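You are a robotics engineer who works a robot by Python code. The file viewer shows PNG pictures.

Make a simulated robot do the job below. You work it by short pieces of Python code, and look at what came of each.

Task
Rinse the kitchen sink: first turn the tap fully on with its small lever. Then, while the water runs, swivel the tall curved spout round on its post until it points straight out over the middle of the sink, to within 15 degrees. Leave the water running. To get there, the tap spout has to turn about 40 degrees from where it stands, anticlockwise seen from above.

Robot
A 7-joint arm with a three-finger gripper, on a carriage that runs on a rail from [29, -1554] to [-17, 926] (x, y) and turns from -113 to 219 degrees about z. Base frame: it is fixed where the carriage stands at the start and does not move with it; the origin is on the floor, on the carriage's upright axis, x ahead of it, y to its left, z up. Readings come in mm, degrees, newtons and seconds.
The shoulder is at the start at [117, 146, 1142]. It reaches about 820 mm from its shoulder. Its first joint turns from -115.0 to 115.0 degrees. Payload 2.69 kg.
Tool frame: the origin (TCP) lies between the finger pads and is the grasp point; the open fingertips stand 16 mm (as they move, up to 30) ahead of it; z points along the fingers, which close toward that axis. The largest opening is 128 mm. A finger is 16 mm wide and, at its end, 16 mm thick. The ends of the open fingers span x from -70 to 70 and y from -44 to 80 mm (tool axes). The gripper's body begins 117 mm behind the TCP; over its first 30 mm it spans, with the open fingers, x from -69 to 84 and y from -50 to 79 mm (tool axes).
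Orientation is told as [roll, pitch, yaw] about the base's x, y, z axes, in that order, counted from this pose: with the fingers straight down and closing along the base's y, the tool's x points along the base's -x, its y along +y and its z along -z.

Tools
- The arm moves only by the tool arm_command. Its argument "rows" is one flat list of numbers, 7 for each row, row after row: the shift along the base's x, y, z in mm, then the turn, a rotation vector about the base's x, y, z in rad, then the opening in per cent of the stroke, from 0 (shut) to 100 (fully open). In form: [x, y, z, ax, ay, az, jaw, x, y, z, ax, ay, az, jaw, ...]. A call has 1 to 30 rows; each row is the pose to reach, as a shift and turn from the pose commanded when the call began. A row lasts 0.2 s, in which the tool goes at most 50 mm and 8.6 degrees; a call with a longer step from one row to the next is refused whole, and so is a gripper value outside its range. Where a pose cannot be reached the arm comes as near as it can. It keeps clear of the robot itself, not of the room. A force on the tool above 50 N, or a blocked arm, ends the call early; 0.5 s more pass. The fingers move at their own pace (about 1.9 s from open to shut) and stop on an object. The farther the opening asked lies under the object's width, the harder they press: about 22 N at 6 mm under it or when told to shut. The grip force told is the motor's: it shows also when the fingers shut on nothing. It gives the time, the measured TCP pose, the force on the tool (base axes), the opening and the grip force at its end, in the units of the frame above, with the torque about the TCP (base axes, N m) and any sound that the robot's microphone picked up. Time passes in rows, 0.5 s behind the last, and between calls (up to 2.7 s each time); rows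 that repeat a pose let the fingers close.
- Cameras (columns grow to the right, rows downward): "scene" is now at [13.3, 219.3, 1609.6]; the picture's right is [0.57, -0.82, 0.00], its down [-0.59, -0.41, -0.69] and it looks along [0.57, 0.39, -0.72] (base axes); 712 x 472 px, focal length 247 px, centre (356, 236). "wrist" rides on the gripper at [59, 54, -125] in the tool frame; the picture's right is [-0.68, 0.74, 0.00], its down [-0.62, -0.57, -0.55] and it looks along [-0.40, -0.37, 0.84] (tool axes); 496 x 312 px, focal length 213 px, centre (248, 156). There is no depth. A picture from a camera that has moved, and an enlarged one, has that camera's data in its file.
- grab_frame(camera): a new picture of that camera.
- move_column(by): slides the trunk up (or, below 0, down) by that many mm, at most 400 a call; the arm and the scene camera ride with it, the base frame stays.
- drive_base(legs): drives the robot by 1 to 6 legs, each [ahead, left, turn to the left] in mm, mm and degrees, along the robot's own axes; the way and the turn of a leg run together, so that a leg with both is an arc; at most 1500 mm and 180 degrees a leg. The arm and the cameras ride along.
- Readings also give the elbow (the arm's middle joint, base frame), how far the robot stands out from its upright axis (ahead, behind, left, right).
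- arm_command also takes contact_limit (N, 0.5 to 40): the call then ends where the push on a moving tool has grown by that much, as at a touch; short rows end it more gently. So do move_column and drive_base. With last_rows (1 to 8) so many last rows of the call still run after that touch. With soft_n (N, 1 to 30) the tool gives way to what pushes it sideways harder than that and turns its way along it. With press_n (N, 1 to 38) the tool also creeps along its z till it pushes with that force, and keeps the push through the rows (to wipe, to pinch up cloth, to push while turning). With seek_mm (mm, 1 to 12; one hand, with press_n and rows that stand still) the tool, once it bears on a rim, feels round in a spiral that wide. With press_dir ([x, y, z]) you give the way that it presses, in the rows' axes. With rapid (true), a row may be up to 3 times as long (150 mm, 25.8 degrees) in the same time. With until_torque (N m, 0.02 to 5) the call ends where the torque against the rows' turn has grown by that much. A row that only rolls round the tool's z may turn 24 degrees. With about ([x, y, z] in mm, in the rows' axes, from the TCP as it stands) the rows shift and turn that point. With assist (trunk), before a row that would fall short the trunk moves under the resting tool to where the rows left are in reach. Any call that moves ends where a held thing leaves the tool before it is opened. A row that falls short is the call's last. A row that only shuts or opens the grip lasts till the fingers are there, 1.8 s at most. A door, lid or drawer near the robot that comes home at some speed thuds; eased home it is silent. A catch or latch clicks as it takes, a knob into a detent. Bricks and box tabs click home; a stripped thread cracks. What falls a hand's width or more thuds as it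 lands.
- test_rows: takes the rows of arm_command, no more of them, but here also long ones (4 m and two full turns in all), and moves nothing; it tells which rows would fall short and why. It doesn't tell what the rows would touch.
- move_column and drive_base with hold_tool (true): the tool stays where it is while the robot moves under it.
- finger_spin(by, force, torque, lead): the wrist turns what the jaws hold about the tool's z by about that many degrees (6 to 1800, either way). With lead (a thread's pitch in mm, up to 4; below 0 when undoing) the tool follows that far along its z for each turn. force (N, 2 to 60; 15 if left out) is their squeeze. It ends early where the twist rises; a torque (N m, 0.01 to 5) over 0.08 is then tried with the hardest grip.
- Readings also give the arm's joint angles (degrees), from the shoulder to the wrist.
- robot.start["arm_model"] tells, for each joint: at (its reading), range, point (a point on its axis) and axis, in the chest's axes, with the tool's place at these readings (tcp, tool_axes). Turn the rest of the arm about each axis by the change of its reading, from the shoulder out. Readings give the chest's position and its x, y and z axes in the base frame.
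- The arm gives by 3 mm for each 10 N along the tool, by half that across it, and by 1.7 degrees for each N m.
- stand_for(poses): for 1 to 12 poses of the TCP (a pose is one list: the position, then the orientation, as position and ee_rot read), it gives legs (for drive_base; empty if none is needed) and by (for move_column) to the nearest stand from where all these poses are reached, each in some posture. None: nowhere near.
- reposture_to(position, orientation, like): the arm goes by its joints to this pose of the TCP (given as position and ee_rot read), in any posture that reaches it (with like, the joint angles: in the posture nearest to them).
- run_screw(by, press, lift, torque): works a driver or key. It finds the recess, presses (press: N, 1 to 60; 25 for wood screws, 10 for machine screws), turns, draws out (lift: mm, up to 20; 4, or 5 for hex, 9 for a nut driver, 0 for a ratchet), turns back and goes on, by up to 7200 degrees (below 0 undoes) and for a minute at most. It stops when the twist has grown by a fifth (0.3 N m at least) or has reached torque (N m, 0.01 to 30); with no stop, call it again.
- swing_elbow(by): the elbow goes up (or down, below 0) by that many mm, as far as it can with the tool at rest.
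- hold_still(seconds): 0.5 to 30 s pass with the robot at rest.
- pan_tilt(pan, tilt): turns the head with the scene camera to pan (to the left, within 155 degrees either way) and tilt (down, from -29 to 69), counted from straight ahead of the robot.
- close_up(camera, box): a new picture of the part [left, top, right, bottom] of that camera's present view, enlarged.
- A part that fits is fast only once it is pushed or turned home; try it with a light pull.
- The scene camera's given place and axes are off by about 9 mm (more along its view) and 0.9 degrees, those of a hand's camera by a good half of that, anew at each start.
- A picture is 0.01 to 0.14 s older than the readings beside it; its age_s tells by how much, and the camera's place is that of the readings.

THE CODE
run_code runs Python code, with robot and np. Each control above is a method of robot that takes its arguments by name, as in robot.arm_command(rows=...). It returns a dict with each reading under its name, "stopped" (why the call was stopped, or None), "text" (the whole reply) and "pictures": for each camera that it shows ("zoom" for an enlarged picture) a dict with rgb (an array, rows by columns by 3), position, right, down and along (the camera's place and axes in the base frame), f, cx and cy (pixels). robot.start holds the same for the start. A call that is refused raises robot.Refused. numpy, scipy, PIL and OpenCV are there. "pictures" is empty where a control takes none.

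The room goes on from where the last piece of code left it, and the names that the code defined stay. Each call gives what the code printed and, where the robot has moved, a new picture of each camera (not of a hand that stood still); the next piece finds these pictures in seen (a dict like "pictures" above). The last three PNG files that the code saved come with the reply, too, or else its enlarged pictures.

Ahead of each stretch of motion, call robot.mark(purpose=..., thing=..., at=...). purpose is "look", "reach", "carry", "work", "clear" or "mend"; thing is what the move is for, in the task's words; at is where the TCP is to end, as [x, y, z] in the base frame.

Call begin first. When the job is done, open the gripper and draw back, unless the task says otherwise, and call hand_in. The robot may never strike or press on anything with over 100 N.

Request:
begin()

```text
The code runs in /workdir/runs/start0.
time: 0.0
position: [214.3, 443.5, 1277.1]
ee_rot: [-0.1, 0.0, 0.0]
force: [1.1, 0.7, -0.8]
wrist_torque: [0.0, 0.05, 0.02]
finger_gap: 128.0
gripper_force: 0.0
joint angles: [-68.8, -3.0, 16.7, 48.5, -64.5, 153.1, 7.3]
elbow: [152.6, 258.3, 1428.4]
trunk travel left (down, up): [-779.0, 211.0]
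robot x, y, heading: [-0.1, -0.2, -0.2]
stands out: [295.0, 218.0, 1138.0, 1766.0]
chest position: [0.2, -0.4, 1161.1]
chest axes: [[1.0, 0.0, 0.0], [0.0, 1.0, 0.0], [0.0, 0.0, 1.0]]
head pan, tilt: [34.6, 46.3]
at 0 s; pictures: scene, wrist
```

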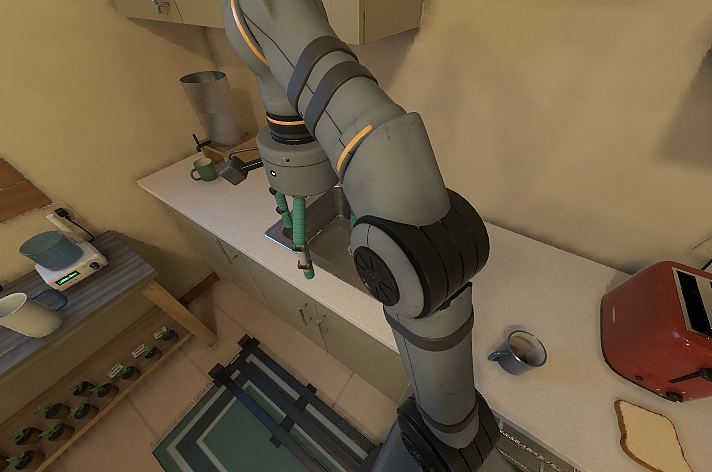

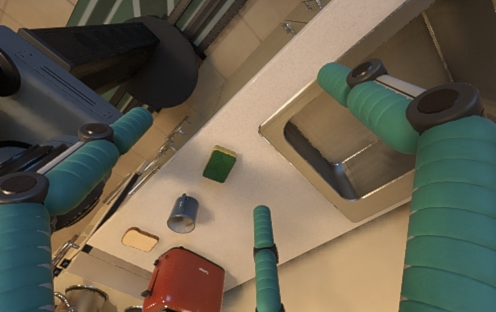

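```python
s=robot.start
for k,v in s.items():
    if k!='pictures': print(k, v)
for c,p in s['pictures'].items():
    print(c,{k:v for k,v in p.items() if k!='rgb'})
r=robot.close_up(camera='scene',box=[230,110,470,310])
```

```text
stopped None
text time: 0.0
position: [214.3, 443.5, 1277.1]
ee_rot: [-0.1, 0.0, 0.0]
force: [1.1, 0.7, -0.8]
wrist_torque: [0.0, 0.05, 0.02]
finger_gap: 128.0
gripper_force: 0.0
joint angles: [-68.8, -3.0, 16.7, 48.5, -64.5, 153.1, 7.3]
elbow: [152.6, 258.3, 1428.4]
trunk travel left (down, up): [-779.0, 211.0]
robot x, y, heading: [-0.1, -0.2, -0.2]
stands out: [295.0, 218.0, 1138.0, 1766.0]
chest position: [0.2, -0.4, 1161.1]
chest axes: [[1.0, 0.0, 0.0], [0.0, 1.0, 0.0], [0.0, 0.0, 1.0]]
head pan, tilt: [34.6, 46.3]
time 0.0
position [214.3, 443.5, 1277.1]
ee_rot [-0.1, 0.0, 0.0]
force [1.1, 0.7, -0.8]
wrist_torque [0.0, 0.05, 0.02]
finger_gap 128.0
gripper_force 0.0
joint angles [-68.8, -3.0, 16.7, 48.5, -64.5, 153.1, 7.3]
elbow [152.6, 258.3, 1428.4]
trunk travel left (down, up) [-779.0, 211.0]
robot x, y, heading [-0.1, -0.2, -0.2]
stands out [295.0, 218.0, 1138.0, 1766.0]
chest position [0.2, -0.4, 1161.1]
chest axes [[1.0, 0.0, 0.0], [0.0, 1.0, 0.0], [0.0, 0.0, 1.0]]
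head pan, tilt [34.6, 46.3]
arm_model {'at': [-68.78, -3.01, 16.75, 48.45, -64.45, 153.14, 7.35], 'range': [[-112.0, 112.0], [-135.0, 135.0], [-18.0, 155.0], [2.0, 147.0], [-164.0, 164.0], [-164.0, 164.0], [-172.0, 172.0]], 'point': [[60.0, 0.0, -100.0], [116.8, 146.4, -20.0], [116.8, 146.4, 0.0], [153.2, 256.9, 264.9], [169.7, 307.3, 328.1], [214.7, 443.9, 394.5], [214.7, 444.0, 324.5]], 'axis': [[0.0, 0.0, -1.0], [0.0, 0.0, -1.0], [-0.95, 0.3124, 0.0], [-0.95, 0.3124, 0.0], [0.2836, 0.8624, 0.4194], [-0.1105, 0.8593, -0.4995], [-0.0002, 0.0008, -1.0]], 'slides': [False, False, False, False, False, False, False], 'tcp': [214.6, 444.2, 114.5], 'tool_axes': [[-1.0, 0.0004, 0.0002], [0.0004, 1.0, 0.0008], [-0.0002, 0.0008, -1.0]]}
scene {'position': array([  13.3,  219.3, 1609.6]), 'right': array([ 0.5676, -0.8233,  0.    ]), 'down': array([-0.5948, -0.41  , -0.6914]), 'along': array([ 0.5693,  0.3924, -0.7225]), 'f': 246.7, 'cx': 356.0, 'cy': 236.0, 'age_s': 0.111}
wrist {'position': array([ 155.3,  499.6, 1403.2]), 'right': array([ 0.6774,  0.7356, -0.0012]), 'down': array([ 0.6159, -0.5663,  0.5477]), 'along': array([ 0.4022, -0.3718, -0.8367]), 'f': 212.7, 'cx': 248.0, 'cy': 156.0, 'age_s': 0.112}
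at 0 s; pictures: 002_zoom.png
```

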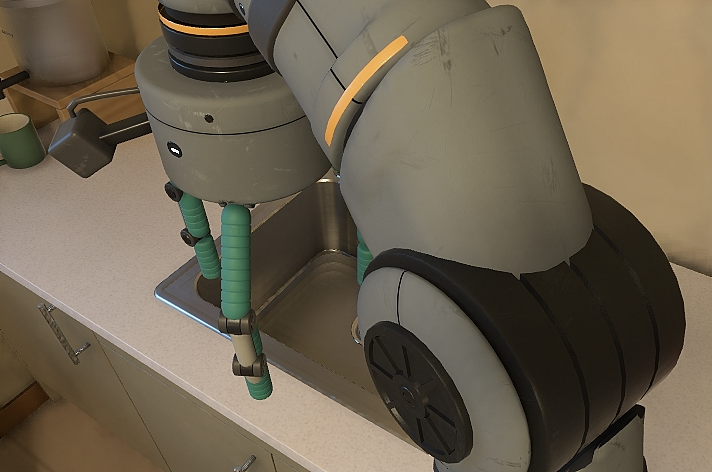

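```python
robot.mark(purpose='reach',thing='tap',at=[204,1003,1277])
r=robot.drive_base(legs=[[-12,560,0]])
print(r['text'])
robot.mark(purpose='look',thing='tap',at=r['position'])
r=robot.pan_tilt(pan=-8,tilt=36)
print(r['text'])
```

```text
time: 3.6
position: [206.2, 1009.5, 1276.0]
ee_rot: [0.0, 0.0, -0.3]
force: [0.0, 0.2, 0.4]
wrist_torque: [0.02, -0.01, 0.01]
finger_gap: 128.0
gripper_force: 0.0
joint angles: [-68.8, -3.0, 16.7, 48.5, -64.4, 153.1, 7.4]
elbow: [140.5, 823.7, 1427.8]
trunk travel left (down, up): [-779.0, 211.0]
robot x, y, heading: [-12.1, 566.0, -0.1]
stands out: [295.0, 219.0, 573.0, 2332.0]
chest position: [-10.8, 566.1, 1162.9]
chest axes: [[1.0, -0.0059, 0.0001], [0.0059, 1.0, -0.0003], [-0.0001, 0.0003, 1.0]]
head pan, tilt: [34.6, 46.3]
time: 5.1
position: [206.3, 1009.3, 1276.1]
ee_rot: [0.0, 0.0, -0.3]
force: [0.4, -0.6, 0.7]
wrist_torque: [0.0, 0.0, 0.0]
finger_gap: 128.0
gripper_force: 0.2
joint angles: [-68.8, -3.0, 16.7, 48.5, -64.5, 153.1, 7.3]
elbow: [140.5, 823.7, 1427.8]
trunk travel left (down, up): [-779.0, 211.0]
robot x, y, heading: [-12.1, 566.3, -0.1]
stands out: [295.0, 218.0, 573.0, 2333.0]
chest position: [-10.8, 566.1, 1162.9]
chest axes: [[1.0, -0.0059, 0.0], [0.0059, 1.0, 0.0], [0.0, 0.0, 1.0]]
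head pan, tilt: [-8.0, 36.1]
at 5 s; pictures: scene, wrist
```

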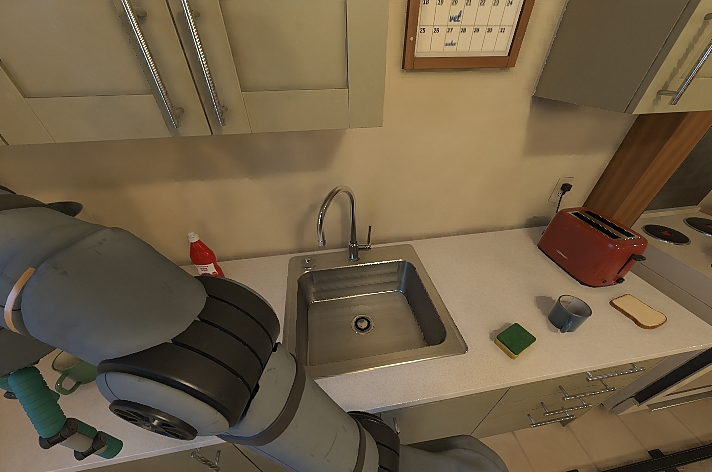

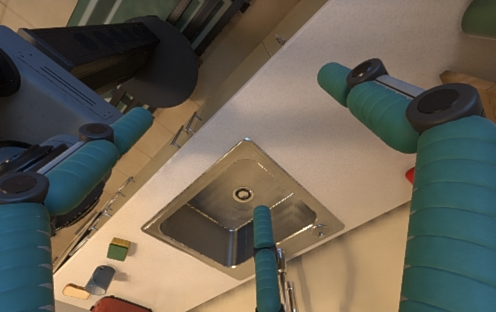

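```python
S1=seen['scene'];W1=seen['wrist']
for c,p in seen.items():
    print(c,{k:v for k,v in p.items() if k!='rgb'})
z1=robot.close_up(camera='scene',box=[280,175,424,271])['pictures']['zoom']
z2=robot.close_up(camera='scene',box=[325,220,397,268])['pictures']['zoom']
z3=robot.close_up(camera='wrist',box=[210,200,388,312])['pictures']['zoom']
for p in (z1,z2,z3): print({k:v for k,v in p.items() if k!='rgb'},p['rgb'].shape)
```

```text
scene {'position': array([  26.9,  721.1, 1626.3]), 'right': array([-0.1452, -0.9894,  0.    ]), 'down': array([-0.5827,  0.0855, -0.8082]), 'along': array([ 0.7996, -0.1174, -0.589 ]), 'f': 246.7, 'cx': 356.0, 'cy': 236.0, 'age_s': 0.125}
wrist {'position': array([ 147.7, 1064.7, 1403. ]), 'right': array([6.815e-01, 7.318e-01, 6.000e-04]), 'down': array([ 0.6123, -0.5706,  0.5473]), 'along': array([ 0.4009, -0.3726, -0.837 ]), 'f': 212.7, 'cx': 248.0, 'cy': 156.0, 'age_s': 0.126}
{'position': array([  26.9,  721.1, 1626.3]), 'right': array([-0.1452, -0.9894,  0.    ]), 'down': array([-0.5827,  0.0855, -0.8082]), 'along': array([ 0.7996, -0.1174, -0.589 ]), 'f': 1212.8, 'cx': 375.7, 'cy': 299.9, 'age_s': 0.125} (472, 712, 3)
{'position': array([  26.9,  721.1, 1626.3]), 'right': array([-0.1452, -0.9894,  0.    ]), 'down': array([-0.5827,  0.0855, -0.8082]), 'along': array([ 0.7996, -0.1174, -0.589 ]), 'f': 2425.5, 'cx': 306.8, 'cy': 157.3, 'age_s': 0.125} (472, 712, 3)
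{'position': array([ 147.7, 1064.7, 1403. ]), 'right': array([6.815e-01, 7.318e-01, 6.000e-04]), 'down': array([ 0.6123, -0.5706,  0.5473]), 'along': array([ 0.4009, -0.3726, -0.837 ]), 'f': 592.6, 'cx': 105.9, 'cy': -122.6, 'age_s': 0.126} (312, 496, 3)
at 5 s; pictures: 006_zoom.png, 007_zoom.png, 008_zoom.png
```

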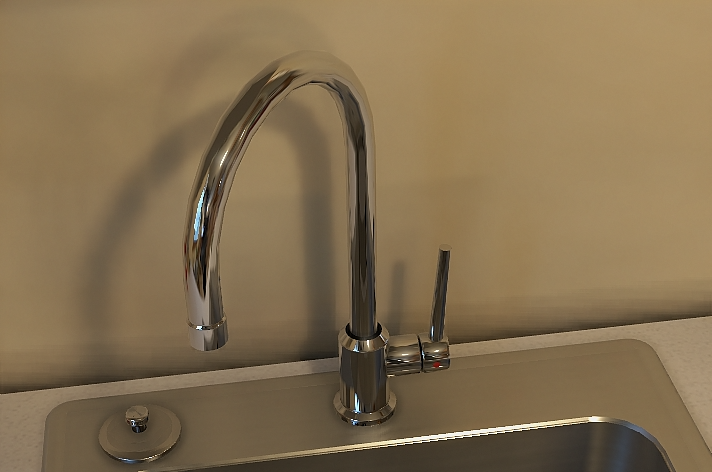

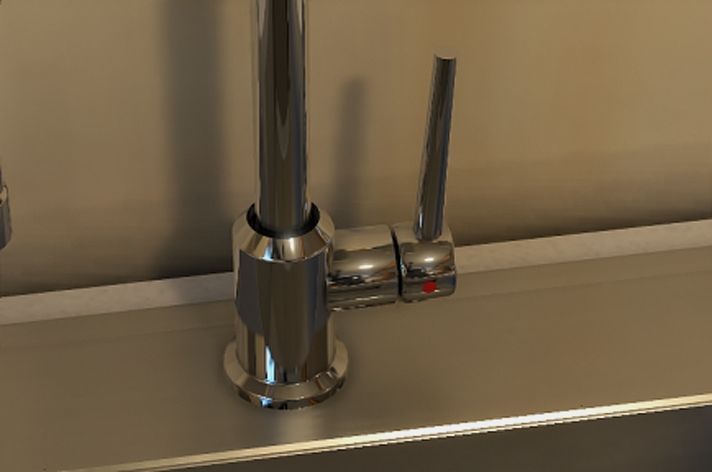

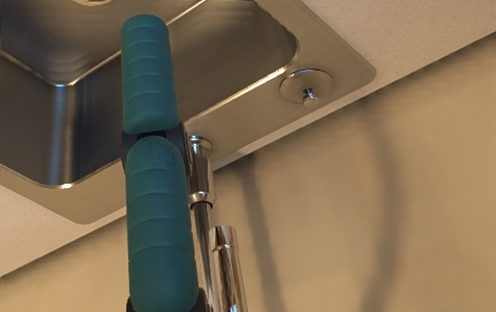

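```python
def ray(p,u,v):
    d=np.array(p['along'])+(u-p['cx'])/p['f']*np.array(p['right'])+(v-p['cy'])/p['f']*np.array(p['down'])
    return np.array(p['position'],float),d/np.linalg.norm(d)
def tri(*obs):
    A=np.zeros((3,3));b=np.zeros(3);rs=[ray(*o) for o in obs]
    for o,d in rs:
        M=np.eye(3)-np.outer(d,d);A+=M;b+=M@o
    x=np.linalg.solve(A,b)
    return x.round(1),[round(float(np.linalg.norm(np.cross(x-o,d))),1) for o,d in rs]
def onplane(p,u,v,ax,val):
    o,d=ray(p,u,v);return (o+d*(val-o[ax])/d[ax]).round(1)
def proj(p,X):
    d=np.array(X,float)-p['position'];z=d@p['along']
    return np.stack([p['cx']+p['f']*(d@p['right'])/z,p['cy']+p['f']*(d@p['down'])/z],-1)
print('knob',tri((z1,137,413),(z3,311,99)))
print('outlet',tri((z1,209,341),(z3,222,231)))
print('drain',tri((S1,362,324),(W1,243,194)))
print('post top',tri((z1,364,333),(z3,202,200)))
print('BL corner',tri((z1,52,406),(z3,376,76)))
print('BR corner',tri((z1,648,343),(z3,85,224)))
W0=robot.start['pictures']['wrist'];S0=robot.start['pictures']['scene']
print('FR corner',tri((S1,467,351),(W1,141,229),(W0,259,130)))
print('FL corner',tri((S0,265,234),(W1,247,138)))
z4=robot.close_up(camera='scene',box=[270,230,495,380])['pictures']['zoom']
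z5=robot.close_up(camera='wrist',box=[120,130,390,300])['pictures']['zoom']
```

```text
knob (array([830.1, 808. , 920.2]), [12.8, 12.8])
outlet (array([ 675.7,  736.4, 1114.3]), [9.8, 9.8])
drain (array([617.3, 607.8, 723.2]), [12.5, 12.5])
post top (array([843.8, 607.6, 974.1]), [13.2, 13.2])
BL corner (array([876.5, 886.2, 898.6]), [12.5, 12.5])
BR corner (array([905.8, 319.3, 883.8]), [11.7, 11.7])
FR corner (array([356.3, 348.8, 913.5]), [14.7, 7.2, 8.1])
FL corner (array([348.3, 884.3, 924.2]), [12.3, 12.3])
at 5 s; pictures: 009_zoom.png, 010_zoom.png
```

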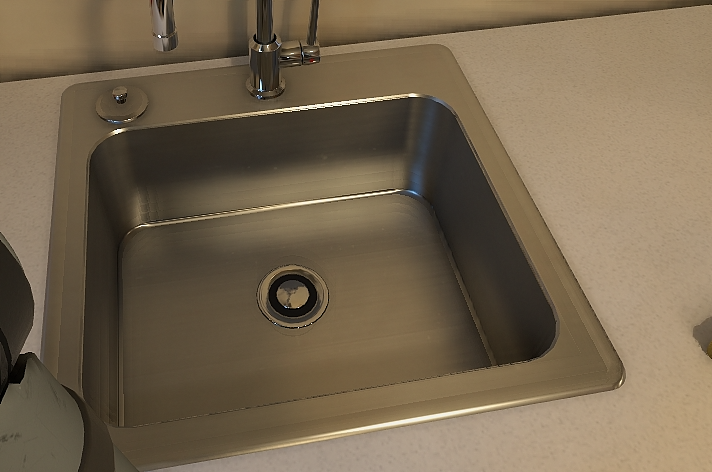

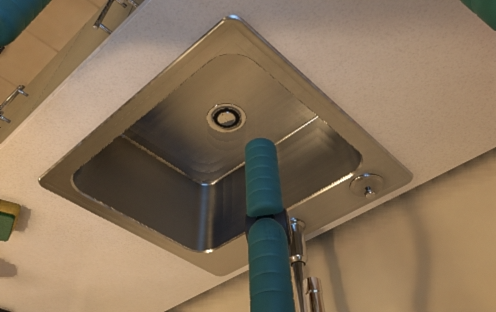

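```python
import cv2
from PIL import Image
def crop(p,box,k,name):
    a=p['rgb'][box[1]:box[3],box[0]:box[2]]
    a=cv2.resize(a,None,fx=k,fy=k,interpolation=cv2.INTER_CUBIC)
    a=np.clip(255*(a/255.)**0.75,0,255).astype(np.uint8)
    Image.fromarray(a).save(name)
    q=dict(p);q['rgb']=a;q['f']=p['f']*k;q['cx']=(p['cx']-box[0])*k;q['cy']=(p['cy']-box[1])*k
    return q
cW0=crop(W0,[100,100,420,312],4,'a.png')
cW1=crop(W1,[40,120,360,312],4,'b.png')
cS1=crop(S1,[400,200,700,400],4,'c.png')
```

```text
at 5 s; pictures: a.png, b.png, c.png
```

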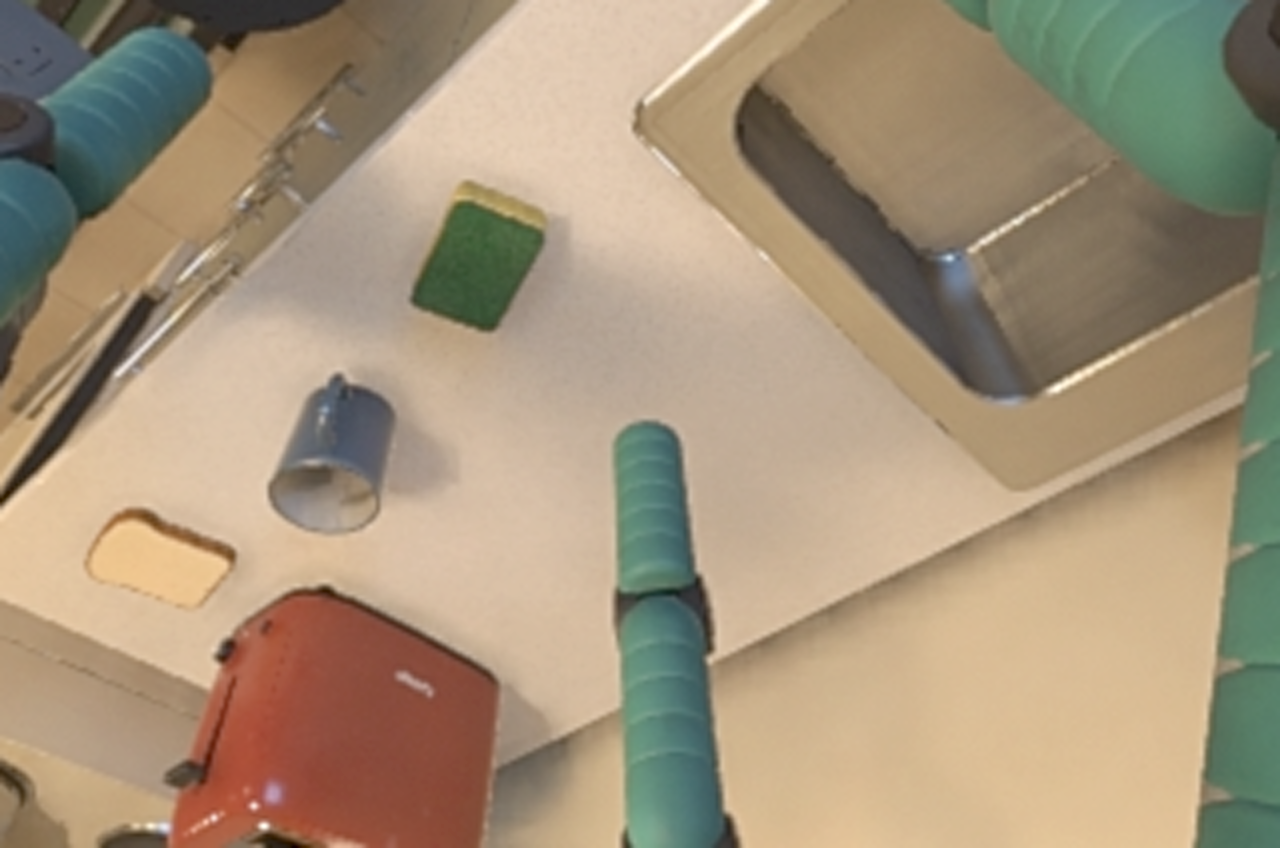

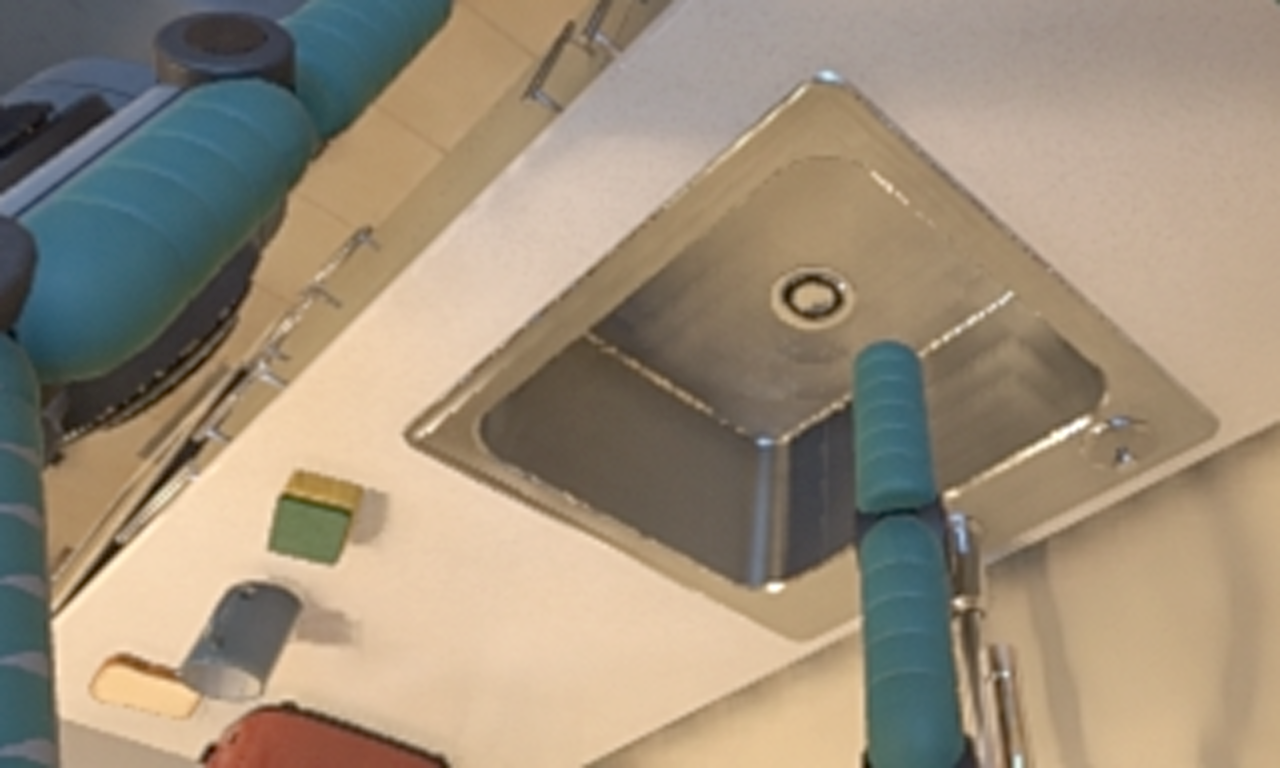

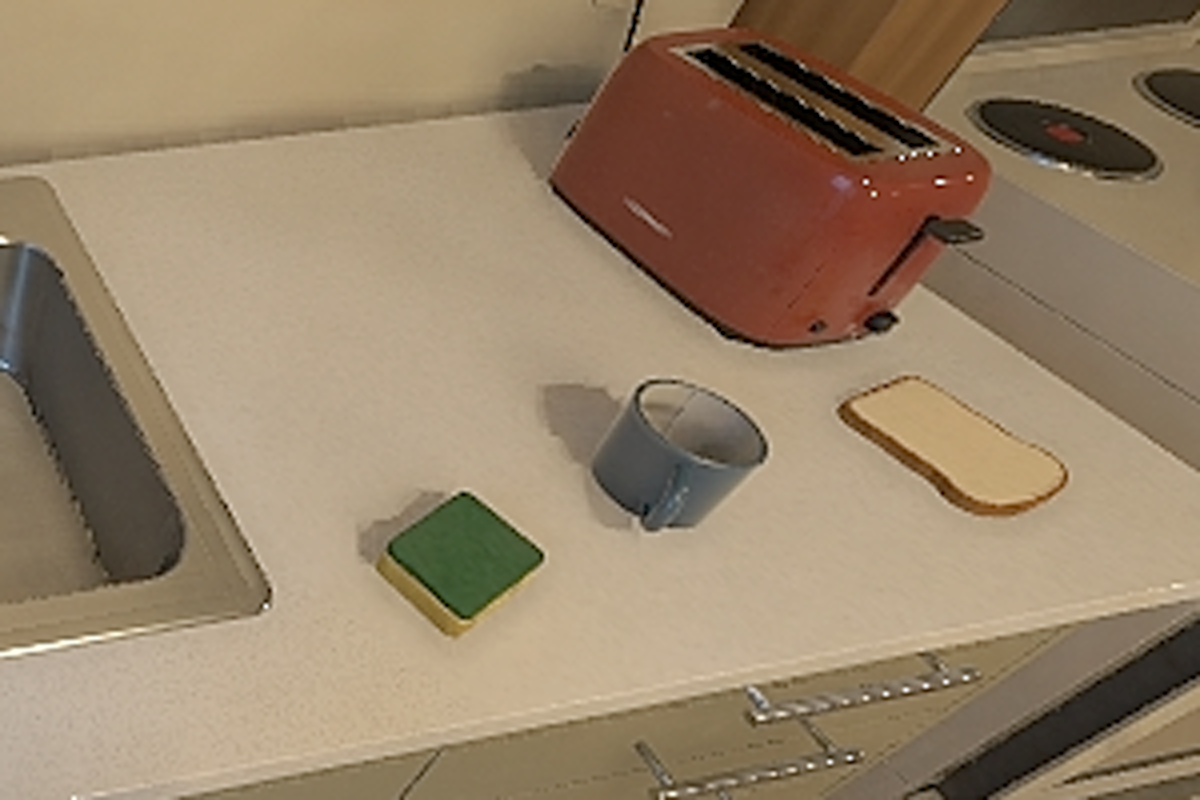

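```python
from scipy.optimize import least_squares
from scipy.spatial.transform import Rotation as Rot
for p in (S0,S1,z1,z2,z4,cS1): p['cam']='s'
for p in (W0,W1,z3,z5,cW0,cW1): p['cam']='w'
for p in (S0,W0,cW0): p['st']=0
OBS={
'FR':[(cW0,637,122),(cW1,407,435),(z4,623,384)],
'BR':[(cW0,1019,490),(cW1,801,640),(z1,648,344)],
'BL':[(z1,52,407),(z3,376,75)],
'FL':[(cW1,826,72),(S0,265.3,233.5)],
'A':[(cW0,463,200),(cW1,282,496),(cS1,465,620)],
'B':[(cW0,545,234),(cW1,353,511),(cS1,385,548)],
'C':[(cW0,492,331),(cW1,335,564),(cS1,465,490)],
'D':[(cW0,412,300),(cW1,268,547),(cS1,546,556)],
'mug':[(cW0,324,496),(cW1,222,677),(cS1,702,422),(S0,527,348)],
'logo':[(cW0,414,683),(cS1,647,217)],
'drain':[(cW1,813,297),(z4,292.5,296)],
'knob':[(z1,137,413),(z3,311,99)],
'outlet':[(z1,209,341),(z3,222,231)],
'posttop':[(z1,364,331),(z3,202,202)],
}
def corr(p,x):
    c=x[0:6] if p['cam']=='s' else x[6:12]
    R=np.stack([p['right'],p['down'],p['along']],1)
    R2=R@Rot.from_rotvec(c[3:]).as_matrix()
    q=dict(p);q['position']=np.array(p['position'])+R@c[:3]
    if p.get('st',1)==0: q['position']=q['position']+x[12:15]
    q['right'],q['down'],q['along']=R2.T
    return q
sig=np.array([5,5,8,.009,.009,.009,3,3,4,.005,.005,.005,2,2,1])
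def BA(OBS,extra=None):
    names=list(OBS)
    x0=np.concatenate([np.zeros(15)]+[tri(*OBS[n])[0] for n in names])
    def res(x):
        r=list(x[:15]/sig);P={n:x[15+3*i:18+3*i] for i,n in enumerate(names)}
        for n in names:
            for p,u,v in OBS[n]:
                r+=list((proj(corr(p,x),P[n])-[u,v])/p['f']/0.002)
        zs=np.array([P[n][2] for n in('FR','BR','BL','FL')]);r+=list((zs-zs.mean())/1.0)
        if extra: r+=list(extra(P))
        return np.array(r)
    o=least_squares(res,x0,x_scale='jac',loss='soft_l1')
    x=o.x;P={n:x[15+3*i:18+3*i] for i,n in enumerate(names)}
    print('scene',x[:3].round(1),np.degrees(x[3:6]).round(2),'wrist',x[6:9].round(1),np.degrees(x[9:12]).round(2),x[12:15].round(1),o.cost)
    for n in names: print(n,P[n].round(1),[((proj(corr(p,x),P[n])-[u,v])/p['f']*230).round(1).tolist() for p,u,v in OBS[n]])
    return x,P
X,P=BA(OBS)
```

```text
scene [-4.2  8.8  9. ] [-1.02 -0.47  0.31] wrist [ 2.8 -0.4 -3.3] [-0.1  -0.08 -0.03] [-0.2  0.6 -0.2] 16.030269023452725
FR [352.8 358.2 913.5] [[-0.3, -0.4], [0.0, 0.0], [-0.0, -1.8]]
BR [845.8 369.  913.6] [[-0.2, -0.0], [-0.1, -0.0], [-1.1, -0.3]]
BL [837.3 895.  913.7] [[0.4, 0.2], [0.2, -0.1]]
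FL [340.5 883.  913.4] [[0.0, 0.2], [-0.3, 0.1]]
A [307.8 249.2 944.7] [[-0.2, -0.0], [-0.3, -0.4], [-0.2, -0.6]]
B [364.8 268.5 940.8] [[0.5, 0.1], [-0.1, -0.3], [0.4, -0.1]]
C [396.6 184.7 945. ] [[0.3, 0.1], [0.0, 0.0], [0.2, 0.3]]
D [339.5 163.2 944.6] [[-0.1, 0.2], [0.0, 0.1], [-0.2, 0.3]]
mug [396.5  13.1 993.7] [[0.2, 0.0], [-0.1, 0.4], [-0.2, 0.3], [0.1, 0.2]]
logo [ 622.5 -151.1  981. ] [[0.3, -0.0], [0.3, 0.0]]
drain [590.3 627.5 746.8] [[-0.1, -0.1], [-0.0, -0.1]]
knob [790.  820.5 938.2] [[0.1, 0.3], [0.1, 0.1]]
outlet [ 648.8  750.  1122. ] [[-0.1, -0.3], [-0.1, -0.1]]
posttop [802.4 629.5 992. ] [[0.1, 0.2], [0.1, 0.1]]
at 5 s; pictures: none, as the robot has not moved
```

```python
z2c=corr(z2,X);z1c=corr(z1,X);S1c=corr(S1,X)
for n,(u,v) in dict(tip=(445,58),tipL=(434,59),tipR=(457,59),baseL=(414,232),baseR=(442,232),base=(428,234),hub=(425,262),hubtop=(422,221),hubbot=(428,299),hubend=(454,258),gap=(398,264),postL=(233,240),postR=(333,232),foot=(286,362),tubeL=(256,150),tubeR=(308,150)).items():
    print(n,onplane(z2c,u,v,0,803.5))
# spout plane
post=P['posttop'];d=P['outlet']-post;d[2]=0;d/=np.linalg.norm(d);nrm=np.array([-d[1],d[0],0])
for u,v in [(364,300),(362,200),(359,130),(345,85),(315,67),(280,76),(245,115),(218,170),(203,230),(203,280),(207,325),(209,342)]:
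    o,dd=ray(z1c,u,v);q=o+dd*((post-o)@nrm)/(dd@nrm);print((u,v),q.round(1),round((q-post)@d,1))
print('cab',tri((corr(S0,X),360,43),(S1c,383,126)))
z6=robot.close_up(camera='scene',box=[346,222,391,252])['pictures']['zoom'];z6['cam']='s'
```

```text
tip [ 803.5  564.  1065.9]
tipL [ 803.5  568.4 1065.9]
tipR [ 803.5  559.1 1064.9]
baseL [803.5 574.9 978.9]
baseR [803.5 563.  977.4]
base [803.5 568.9 977.1]
hub [803.5 569.9 962.1]
hubtop [803.5 571.6 984.4]
hubbot [803.5 568.1 941.4]
hubend [803.5 557.5 962.7]
gap [803.5 581.4 962.4]
postL [803.5 650.7 984. ]
postR [803.5 609.  983.1]
foot [803.5 629.7 913.8]
tubeL [ 803.5  640.1 1029.2]
tubeR [ 803.5  619.1 1026.8]
(364, 300) [ 802.8  629.2 1024.7] -0.5
(362, 200) [ 802.6  629.3 1119.9] -0.3
(359, 130) [ 800.8  630.8 1181.2] 2.0
(345, 85) [ 786.9  641.6 1225.1] 19.6
(315, 67) [ 757.9  664.3 1254.7] 56.5
(280, 76) [ 726.1  689.3 1266. ] 96.9
(245, 115) [ 694.9  713.8 1257.1] 136.5
(218, 170) [ 670.2  733.2 1234.6] 168.0
(203, 230) [ 654.3  745.7 1202.8] 188.2
(203, 280) [ 650.   749.  1168.5] 193.7
(207, 325) [ 649.   749.8 1133.6] 194.9
(209, 342) [ 649.   749.8 1119.6] 195.0
cab (array([ 559.3,  594. , 1488.1]), [0.8, 0.8])
at 5 s; pictures: 011_zoom.png
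```

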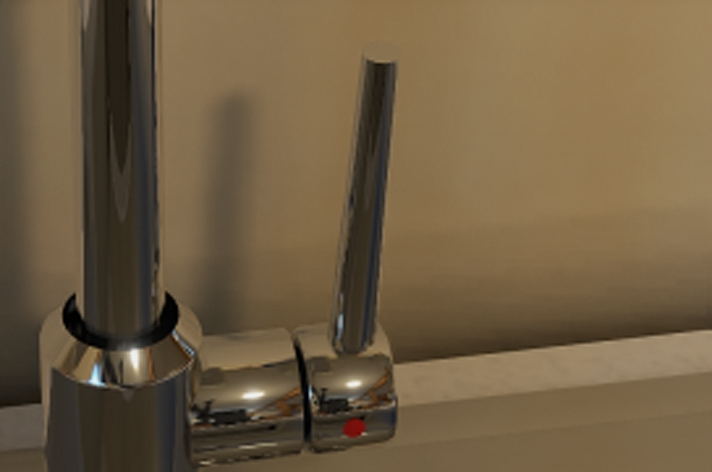

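```python
R0=np.diag([-1.,1,-1])
def Rof(e): return Rot.from_euler('xyz',e,degrees=True)
def smooth(t): return t*t*(3-2*t)
def path_rows(p0,e0,ctrl,e1,j0,j1,n,ease=0.5,rot_end=1.0):
    pts=np.array([p0]+list(ctrl),float)
    ts=np.linspace(0,1,400);from math import comb
    m=len(pts)-1
    B=sum(comb(m,i)*(ts**i*(1-ts)**(m-i))[:,None]*pts[i] for i in range(m+1))
    L=np.r_[0,np.cumsum(np.linalg.norm(np.diff(B,axis=0),axis=1))]
    rv=(Rof(e1)*Rof(e0).inv()).as_rotvec();rows=[]
    for k in range(1,n+1):
        t=k/n;s=(1-ease)*t+ease*smooth(t)
        q=np.array([np.interp(s*L[-1],L,B[:,i]) for i in range(3)])
        rows.append(list(q-pts[0])+list(rv*min(1,s/rot_end))+[j0+(j1-j0)*min(1,t*1.5)])
    a=np.array(rows);d=np.diff(np.vstack([np.zeros(7),a]),axis=0)
    print('len',L[-1].round(),'max step',np.linalg.norm(d[:,:3],axis=1).max().round(1),np.degrees(np.linalg.norm(d[:,3:6],axis=1).max()).round(1))
    return a
p0=np.array([206.3,1009.3,1276.1]);e0=[0,0,-0.3]
eL=[0,-70,1.1];zL=Rof(eL).apply([0,0,-1]);print(zL)
G=np.array([803.5,563,1045.])
pre=G-85*zL
rows=path_rows(p0,e0,[[400,850,1270],[480,560,1170],pre],eL,100,35,19,rot_end=0.9)
print((rows[:,:3]+p0).round())
print(robot.test_rows(rows=rows.ravel().tolist())['text'])
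print(robot.stand_for(poses=[list(G)+eL,[656,744,1205,0,-70,-38],[616,626,1205,0,-70,1]])['text'])
```

```text
[ 0.93951945  0.01803969 -0.34202014]
len 741.0 max step 48.7 5.1
[[ 223.  995. 1275.]
 [ 244.  976. 1274.]
 [ 267.  952. 1271.]
 [ 291.  925. 1266.]
 [ 317.  894. 1260.]
 [ 343.  860. 1253.]
 [ 370.  825. 1243.]
 [ 398.  788. 1232.]
 [ 426.  751. 1219.]
 [ 455.  714. 1204.]
 [ 485.  680. 1188.]
 [ 517.  648. 1172.]
 [ 549.  621. 1155.]
 [ 582.  599. 1138.]
 [ 616.  582. 1121.]
 [ 648.  571. 1106.]
 [ 677.  565. 1093.]
 [ 703.  562. 1082.]
 [ 724.  561. 1074.]]
every row is in reach
legs: [[0.0, 0.0, -15.0]]
by: 0.0
at 5 s; pictures: scene, wrist
```

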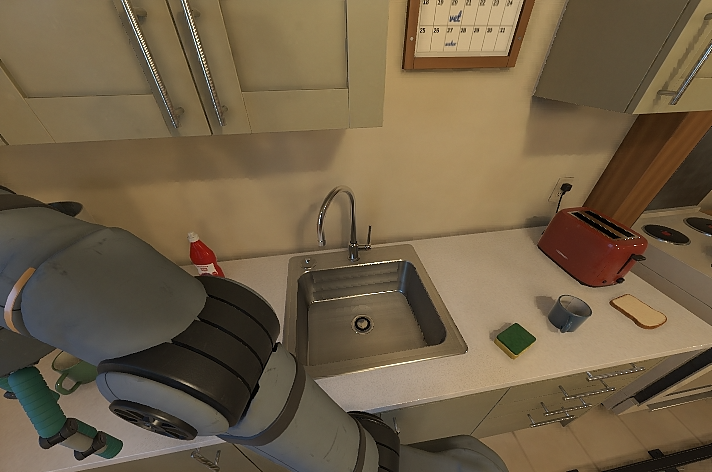

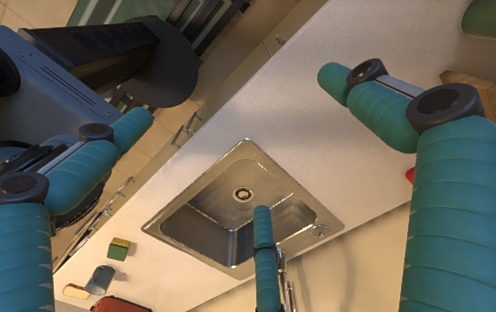

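```python
for ps in [list(G)+eL,[656,744,1205,0,-70,-38],[616,626,1205,0,-70,1],[656,744,1205,0,-70,-20],[616,626,1205,0,-70,20],[665,738,1225,0,-55,-38],[627,626,1225,0,-55,1]]:
    print(ps,robot.stand_for(poses=[ps])['text'].replace('\n',' '))
AM=robot.start['arm_model']
def fk(q,chest):
    R=np.eye(3);t=np.zeros(3);pts=[]
    for i in range(7):
        p=np.array(AM['point'][i]);a=np.array(AM['axis'][i]);a=a/np.linalg.norm(a)
        pts.append(R@p+t+chest)
        Ri=Rot.from_rotvec(a*np.radians(q[i]-AM['at'][i])).as_matrix()
        t=t+R@(p-Ri@p);R=R@Ri
    return R@np.array(AM['tcp'])+t+chest,R@np.array(AM['tool_axes']).T,np.array(pts)
rg=np.array(AM['range'])
def ik(pos,R,q0,chest):
    def res(q):
        p,Rr,_=fk(q,chest)
        return np.r_[p-pos,300*Rot.from_matrix(Rr@R.T).as_rotvec(),0.05*(q-q0)]
    o=least_squares(res,np.clip(q0,rg[:,0]+.1,rg[:,1]-.1),bounds=(rg[:,0],rg[:,1]));return o.x,np.linalg.norm(o.fun[:6])
chest=np.array([-10.8,566.1,1162.9]);q=np.array(AM['at'])
for rw in rows:
    R=(Rot.from_rotvec(rw[3:6])*Rof(e0)).as_matrix()@R0
    q,e=ik(p0+rw[:3],R,q,chest);pts=fk(q,chest)[2]
    print(q.round(),round(e,1),pts[3].round(),pts[5].round())
qpre=q
```

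```text
[np.float64(803.5), np.float64(563.0), np.float64(1045.0), 0, -70, 1.1] legs: [[2.5, -93.4, 0.0]] by: 0.0
[656, 744, 1205, 0, -70, -38] legs: [] by: 0.0
[616, 626, 1205, 0, -70, 1] legs: [] by: 0.0
[656, 744, 1205, 0, -70, -20] legs: [] by: 0.0
[616, 626, 1205, 0, -70, 20] legs: [] by: 0.0
[665, 738, 1225, 0, -55, -38] legs: [] by: 100.0
[627, 626, 1225, 0, -55, 1] legs: [] by: 0.0
[-68.  -2.  13.  55. -60. 145.  12.] 0.1 [ 142.  804. 1435.] [ 212.  995. 1555.]
[-67.  -1.   9.  62. -57. 137.  15.] 0.0 [ 140.  783. 1442.] [ 218.  975. 1552.]
[-65.  -0.   4.  70. -54. 129.  17.] 0.0 [ 136.  758. 1447.] [ 224.  952. 1548.]
[-64.   1.  -2.  78. -52. 120.  20.] 0.0 [ 131.  730. 1451.] [ 230.  924. 1540.]
[-61.   1.  -8.  87. -51. 112.  22.] 0.0 [ 124.  701. 1452.] [ 236.  893. 1528.]
[-58.   2. -14.  97. -49. 102.  24.] 0.0 [ 114.  671. 1450.] [ 241.  859. 1513.]
[-66.  25. -18. 105. -43.  87.  17.] 0.2 [  71.  673. 1447.] [ 247.  823. 1494.]
[-76.  54. -18. 111. -32.  69.   7.] 0.1 [  36.  698. 1447.] [ 253.  786. 1471.]
[-78.  69. -18. 117. -21.  52.  -2.] 0.1 [  28.  711. 1447.] [ 260.  748. 1444.]
[-74.  76. -18. 125.  -6.  37. -14.] 0.1 [  37.  719. 1447.] [ 270.  712. 1414.]
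[-66.  76. -18. 133.  18.  24. -37.] 0.2 [  60.  719. 1447.] [ 282.  677. 1381.]
[-52.  68. -18. 142.  62.  17. -80.] 0.4 [  93.  705. 1447.] [ 298.  645. 1347.]
[ -54.   78.   -6.  142.  107.   26. -136.] 0.3 [ 144.  692. 1452.] [ 316.  617. 1310.]
[ -56.   82.    5.  140.  122.   38. -160.] 0.1 [ 194.  667. 1445.] [ 338.  595. 1274.]
[ -59.   87.   17.  134.  126.   48. -172.] 0.1 [ 236.  645. 1427.] [ 362.  578. 1239.]
[ -75.  102.   32.  117.  127.   50. -172.] 0.2 [ 252.  635. 1388.] [ 386.  566. 1207.]
[ -74.  100.   38.  110.  128.   50. -172.] 0.0 [ 276.  627. 1367.] [ 414.  560. 1189.]
[ -71.   96.   42.  105.  129.   48. -171.] 0.0 [ 297.  623. 1353.] [ 440.  557. 1178.]
[ -69.   93.   45.  101.  130.   47. -170.] 0.0 [ 313.  621. 1342.] [ 461.  556. 1170.]
at 5 s; pictures: scene, wrist
```

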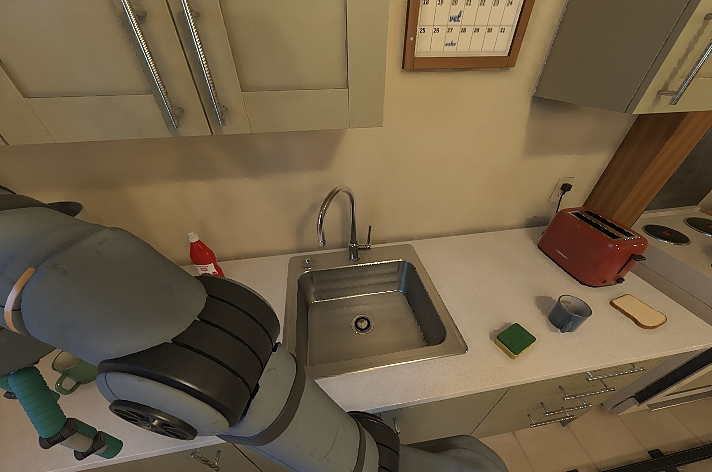

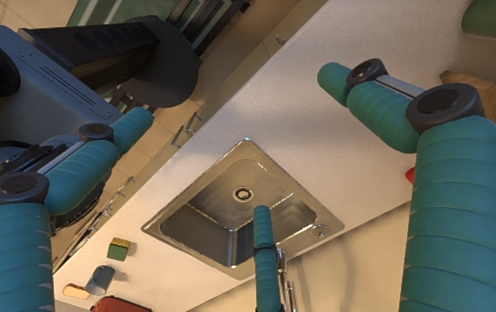

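```python
def E(yaw,pitch,roll=120,tilt=0):
    R=Rot.from_euler('z',yaw,degrees=True)*Rot.from_euler('x',tilt,degrees=True)*Rot.from_euler('y',-(90-pitch),degrees=True)*Rot.from_euler('z',-roll,degrees=True)
    return R.as_euler('xyz',degrees=True).tolist()
def sim(rows,p0,e0,q,every=1):
    for i,rw in enumerate(rows):
        R=(Rot.from_rotvec(rw[3:6])*Rof(e0)).as_matrix()@R0
        q,e=ik(p0+rw[:3],R,q,chest);pts=fk(q,chest)[2]
        if i%every==0 or i==len(rows)-1: print((p0+rw[:3]).round(),q.round(),round(e,1),'elbow',pts[3].round(),'wrist',pts[5].round(),'cam',(p0+rw[:3]+R@[59,54,-125]).round())
    return q
for pt in (15,20,30):
  for ps in [G.tolist()+E(1.1,pt),[804,510,1010]+E(1.1,pt,120,45),[656,744,1205]+E(-38,pt),[616,626,1205]+E(1,pt)]:
    print(pt,np.round(ps),robot.stand_for(poses=[ps])['text'].replace('\n',' '))
eL=E(1.1,20)
rows=path_rows(p0,e0,[[430,850,1260],[500,560,1160],pre],eL,100,35,21,ease=0.4)
print(robot.test_rows(rows=rows.ravel().tolist())['text'])
qpre=sim(rows,p0,e0,np.array(AM['at']))
ext=np.vstack([rows,rows[-1]+np.r_[42*zL,0,0,0,0],rows[-1]+np.r_[85*zL,0,0,0,0],np.r_[np.array([804,510,1010])-p0,(Rof(E(1.1,20,120,45))*Rof(e0).inv()).as_rotvec(),35]])
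print(robot.test_rows(rows=ext.ravel().tolist())['text'])
```

```text
15 [ 804.  563. 1045.   73.   29.  -97.] legs: [[1.4, -50.9, 0.0]] by: 0.0
15 [ 804.  510. 1010.   52.   73. -114.] legs: [[1.4, -50.9, 0.0], [0.0, 0.0, -15.0]] by: 0.0
15 [ 656.  744. 1205.   73.   29. -136.] legs: [] by: 0.0
15 [ 616.  626. 1205.   73.   29.  -97.] legs: [] by: 0.0
20 [ 804.  563. 1045.   67.   28. -100.] legs: [[2.5, -93.4, 0.0]] by: 0.0
20 [ 804.  510. 1010.   43.   71. -120.] legs: [[2.0, -75.0, 0.0], [0.0, 0.0, -15.0]] by: 0.0
20 [ 656.  744. 1205.   67.   28. -139.] legs: [] by: 0.0
20 [ 616.  626. 1205.   67.   28. -100.] legs: [] by: 0.0
30 [ 804.  563. 1045.   56.   26. -105.] legs: [[0.6, -18.5, 0.0], [0.0, 0.0, -15.0]] by: 0.0
30 [ 804.  510. 1010.   27.   67. -128.] legs: [[4.1, -159.1, 0.0], [0.0, 0.0, -15.0]] by: 0.0
30 [ 656.  744. 1205.   56.   26. -144.] legs: [[-1.0, 47.3, 0.0]] by: 0.0
30 [ 616.  626. 1205.   56.   26. -105.] legs: [] by: 0.0
len 737.0 max step 42.1 7.5
every row is in reach
[ 225.  996. 1275.] [-68.   1.  11.  58. -54. 139.  18.] 0.1 elbow [ 141.  795. 1438.] wrist [ 218.  985. 1554.] cam [ 166. 1048. 1400.]
[ 245.  979. 1272.] [-68.   4.   6.  66. -47. 129.  24.] 0.1 elbow [ 137.  768. 1445.] wrist [ 231.  956. 1551.] cam [ 187. 1030. 1399.]
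[ 268.  959. 1269.] [-66.   7.   0.  75. -41. 119.  30.] 0.0 elbow [ 131.  740. 1450.] wrist [ 243.  924. 1546.] cam [ 209. 1008. 1397.]
[ 291.  937. 1265.] [-64.  11.  -6.  83. -36. 110.  33.] 0.0 elbow [ 123.  713. 1452.] wrist [ 254.  889. 1538.] cam [ 232.  983. 1393.]
[ 315.  912. 1260.] [-61.  14. -11.  91. -30. 101.  36.] 0.0 elbow [ 112.  688. 1452.] wrist [ 265.  851. 1528.] cam [ 256.  955. 1388.]
[ 340.  884. 1253.] [-57.  17. -16.  98. -25.  93.  38.] 0.0 elbow [ 100.  667. 1448.] wrist [ 273.  812. 1515.] cam [ 279.  925. 1382.]
[ 364.  855. 1245.] [-63.  41. -18. 104. -15.  85.  28.] 0.1 elbow [  68.  685. 1447.] wrist [ 281.  772. 1500.] cam [ 302.  892. 1375.]
[ 389.  824. 1236.] [-67.  59. -18. 108.  -5.  78.  19.] 0.1 elbow [  56.  703. 1447.] wrist [ 287.  733. 1481.] cam [ 325.  859. 1366.]
[ 413.  792. 1226.] [-66.  70. -18. 113.   5.  72.  11.] 0.0 elbow [  58.  713. 1447.] wrist [ 293.  696. 1460.] cam [ 348.  824. 1356.]
[ 438.  760. 1215.] [-62.  76. -18. 119.  15.  67.   4.] 0.0 elbow [  70.  718. 1447.] wrist [ 298.  661. 1436.] cam [ 370.  790. 1344.]
[ 462.  729. 1203.] [-57.  79. -17. 124.  26.  63.  -3.] 0.0 elbow [  89.  716. 1448.] wrist [ 304.  628. 1411.] cam [ 393.  756. 1331.]
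[ 487.  698. 1190.] [-53.  81. -14. 129.  37.  59. -11.] 0.0 elbow [ 113.  708. 1450.] wrist [ 311.  600. 1384.] cam [ 415.  723. 1317.]
[ 513.  668. 1176.] [-50.  83. -10. 132.  49.  55. -19.] 0.0 elbow [ 139.  693. 1452.] wrist [ 320.  576. 1356.] cam [ 438.  692. 1302.]
[ 540.  642. 1161.] [-48.  84.  -3. 134.  62.  52. -28.] 0.0 elbow [ 168.  673. 1452.] wrist [ 331.  557. 1328.] cam [ 462.  664. 1286.]
[ 567.  618. 1146.] [-48.  85.   4. 134.  75.  51. -37.] 0.0 elbow [ 197.  651. 1447.] wrist [ 345.  543. 1300.] cam [ 487.  640. 1270.]
[ 595.  598. 1132.] [-49.  85.  11. 132.  88.  51. -45.] 0.0 elbow [ 225.  632. 1438.] wrist [ 362.  534. 1272.] cam [ 512.  619. 1253.]
[ 623.  583. 1118.] [-51.  85.  19. 129.  99.  51. -50.] 0.0 elbow [ 252.  618. 1424.] wrist [ 380.  531. 1247.] cam [ 539.  604. 1238.]
[ 651.  572. 1104.] [-52.  84.  25. 125. 109.  52. -54.] 0.0 elbow [ 276.  609. 1408.] wrist [ 401.  532. 1223.] cam [ 564.  593. 1223.]
[ 678.  565. 1093.] [-54.  82.  31. 121. 118.  53. -57.] 0.0 elbow [ 298.  606. 1391.] wrist [ 422.  538. 1202.] cam [ 589.  587. 1210.]
[ 702.  562. 1083.] [-54.  80.  36. 117. 126.  53. -58.] 0.0 elbow [ 318.  607. 1375.] wrist [ 442.  547. 1184.] cam [ 612.  584. 1198.]
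[ 724.  561. 1074.] [-55.  78.  40. 113. 133.  54. -59.] 0.0 elbow [ 334.  611. 1361.] wrist [ 461.  556. 1170.] cam [ 632.  584. 1188.]
every row is in reach
at 5 s; pictures: scene, wrist
```

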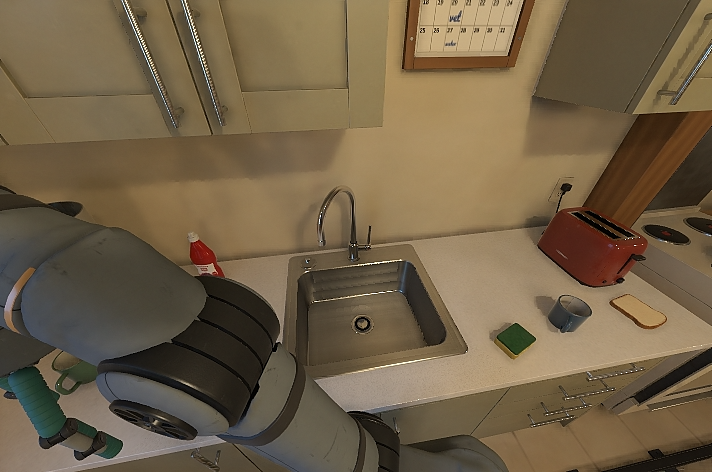

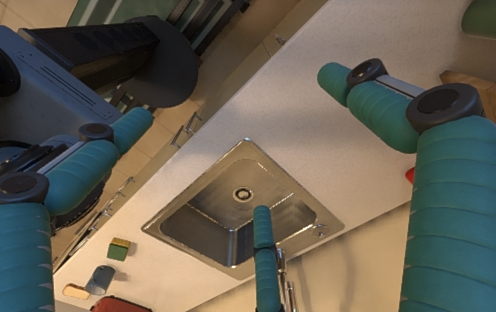

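```python
robot.mark(purpose='reach',thing="tap's small lever",at=pre.tolist())
r=robot.arm_command(rows=rows.ravel().tolist())
print(r['text'])
```

```text
time: 10.6
position: [724.6, 564.5, 1076.7]
ee_rot: [67.1, 28.0, -100.4]
force: [0.6, -1.1, 0.4]
wrist_torque: [0.0, 0.01, 0.0]
finger_gap: 44.6
gripper_force: 0.1
joint angles: [-71.2, 93.9, 44.8, 99.3, 130.7, 44.9, -49.3]
elbow: [309.2, 624.6, 1340.2]
joints allow a turn about the tool's z of: [240.0, -150.0]
trunk travel left (down, up): [-779.0, 211.0]
robot x, y, heading: [-12.1, 566.3, -0.1]
stands out: [777.0, 219.0, 573.0, 2333.0]
chest position: [-10.7, 566.1, 1162.5]
chest axes: [[1.0, -0.0059, -0.0001], [0.0059, 1.0, -0.0001], [0.0001, 0.0001, 1.0]]
head pan, tilt: [-8.0, 36.1]
at 11 s; pictures: scene, wrist
```

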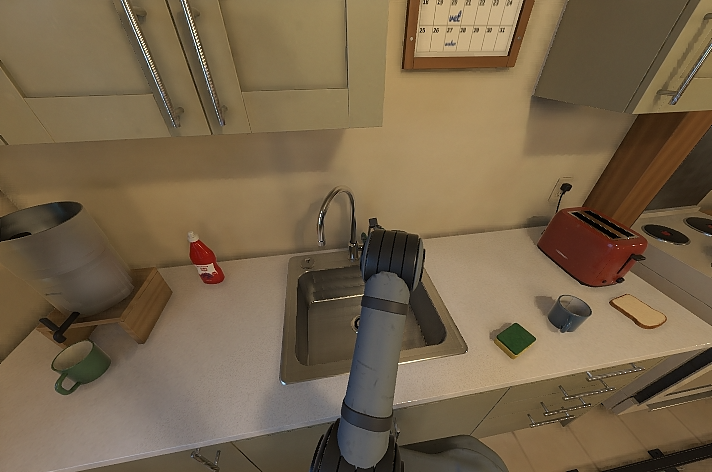

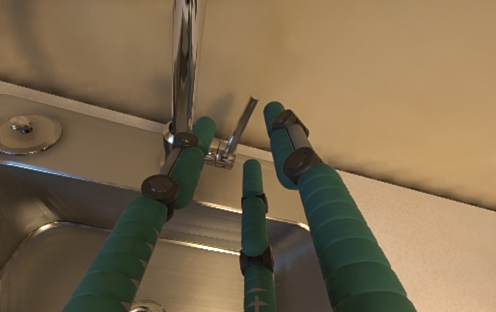

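```python
W2=seen['wrist'];W2['cam']='w';rpre=r
z7=robot.close_up(camera='wrist',box=[160,85,311,180])['pictures']['zoom'];z7['cam']='w'
c7=crop(z7,[0,0,496,312],2,'a.png')
cW2=crop(W2,[0,0,496,312],2,'b.png')
print(proj(corr(c7,X),[[803.5,564,1066],[803.5,570,962],[803.5,569,977]]))
```

```text
[[615.03269022  96.64302586]
 [435.35171913 473.86553074]
 [455.50716715 433.10937254]]
at 11 s; pictures: a.png, b.png
```

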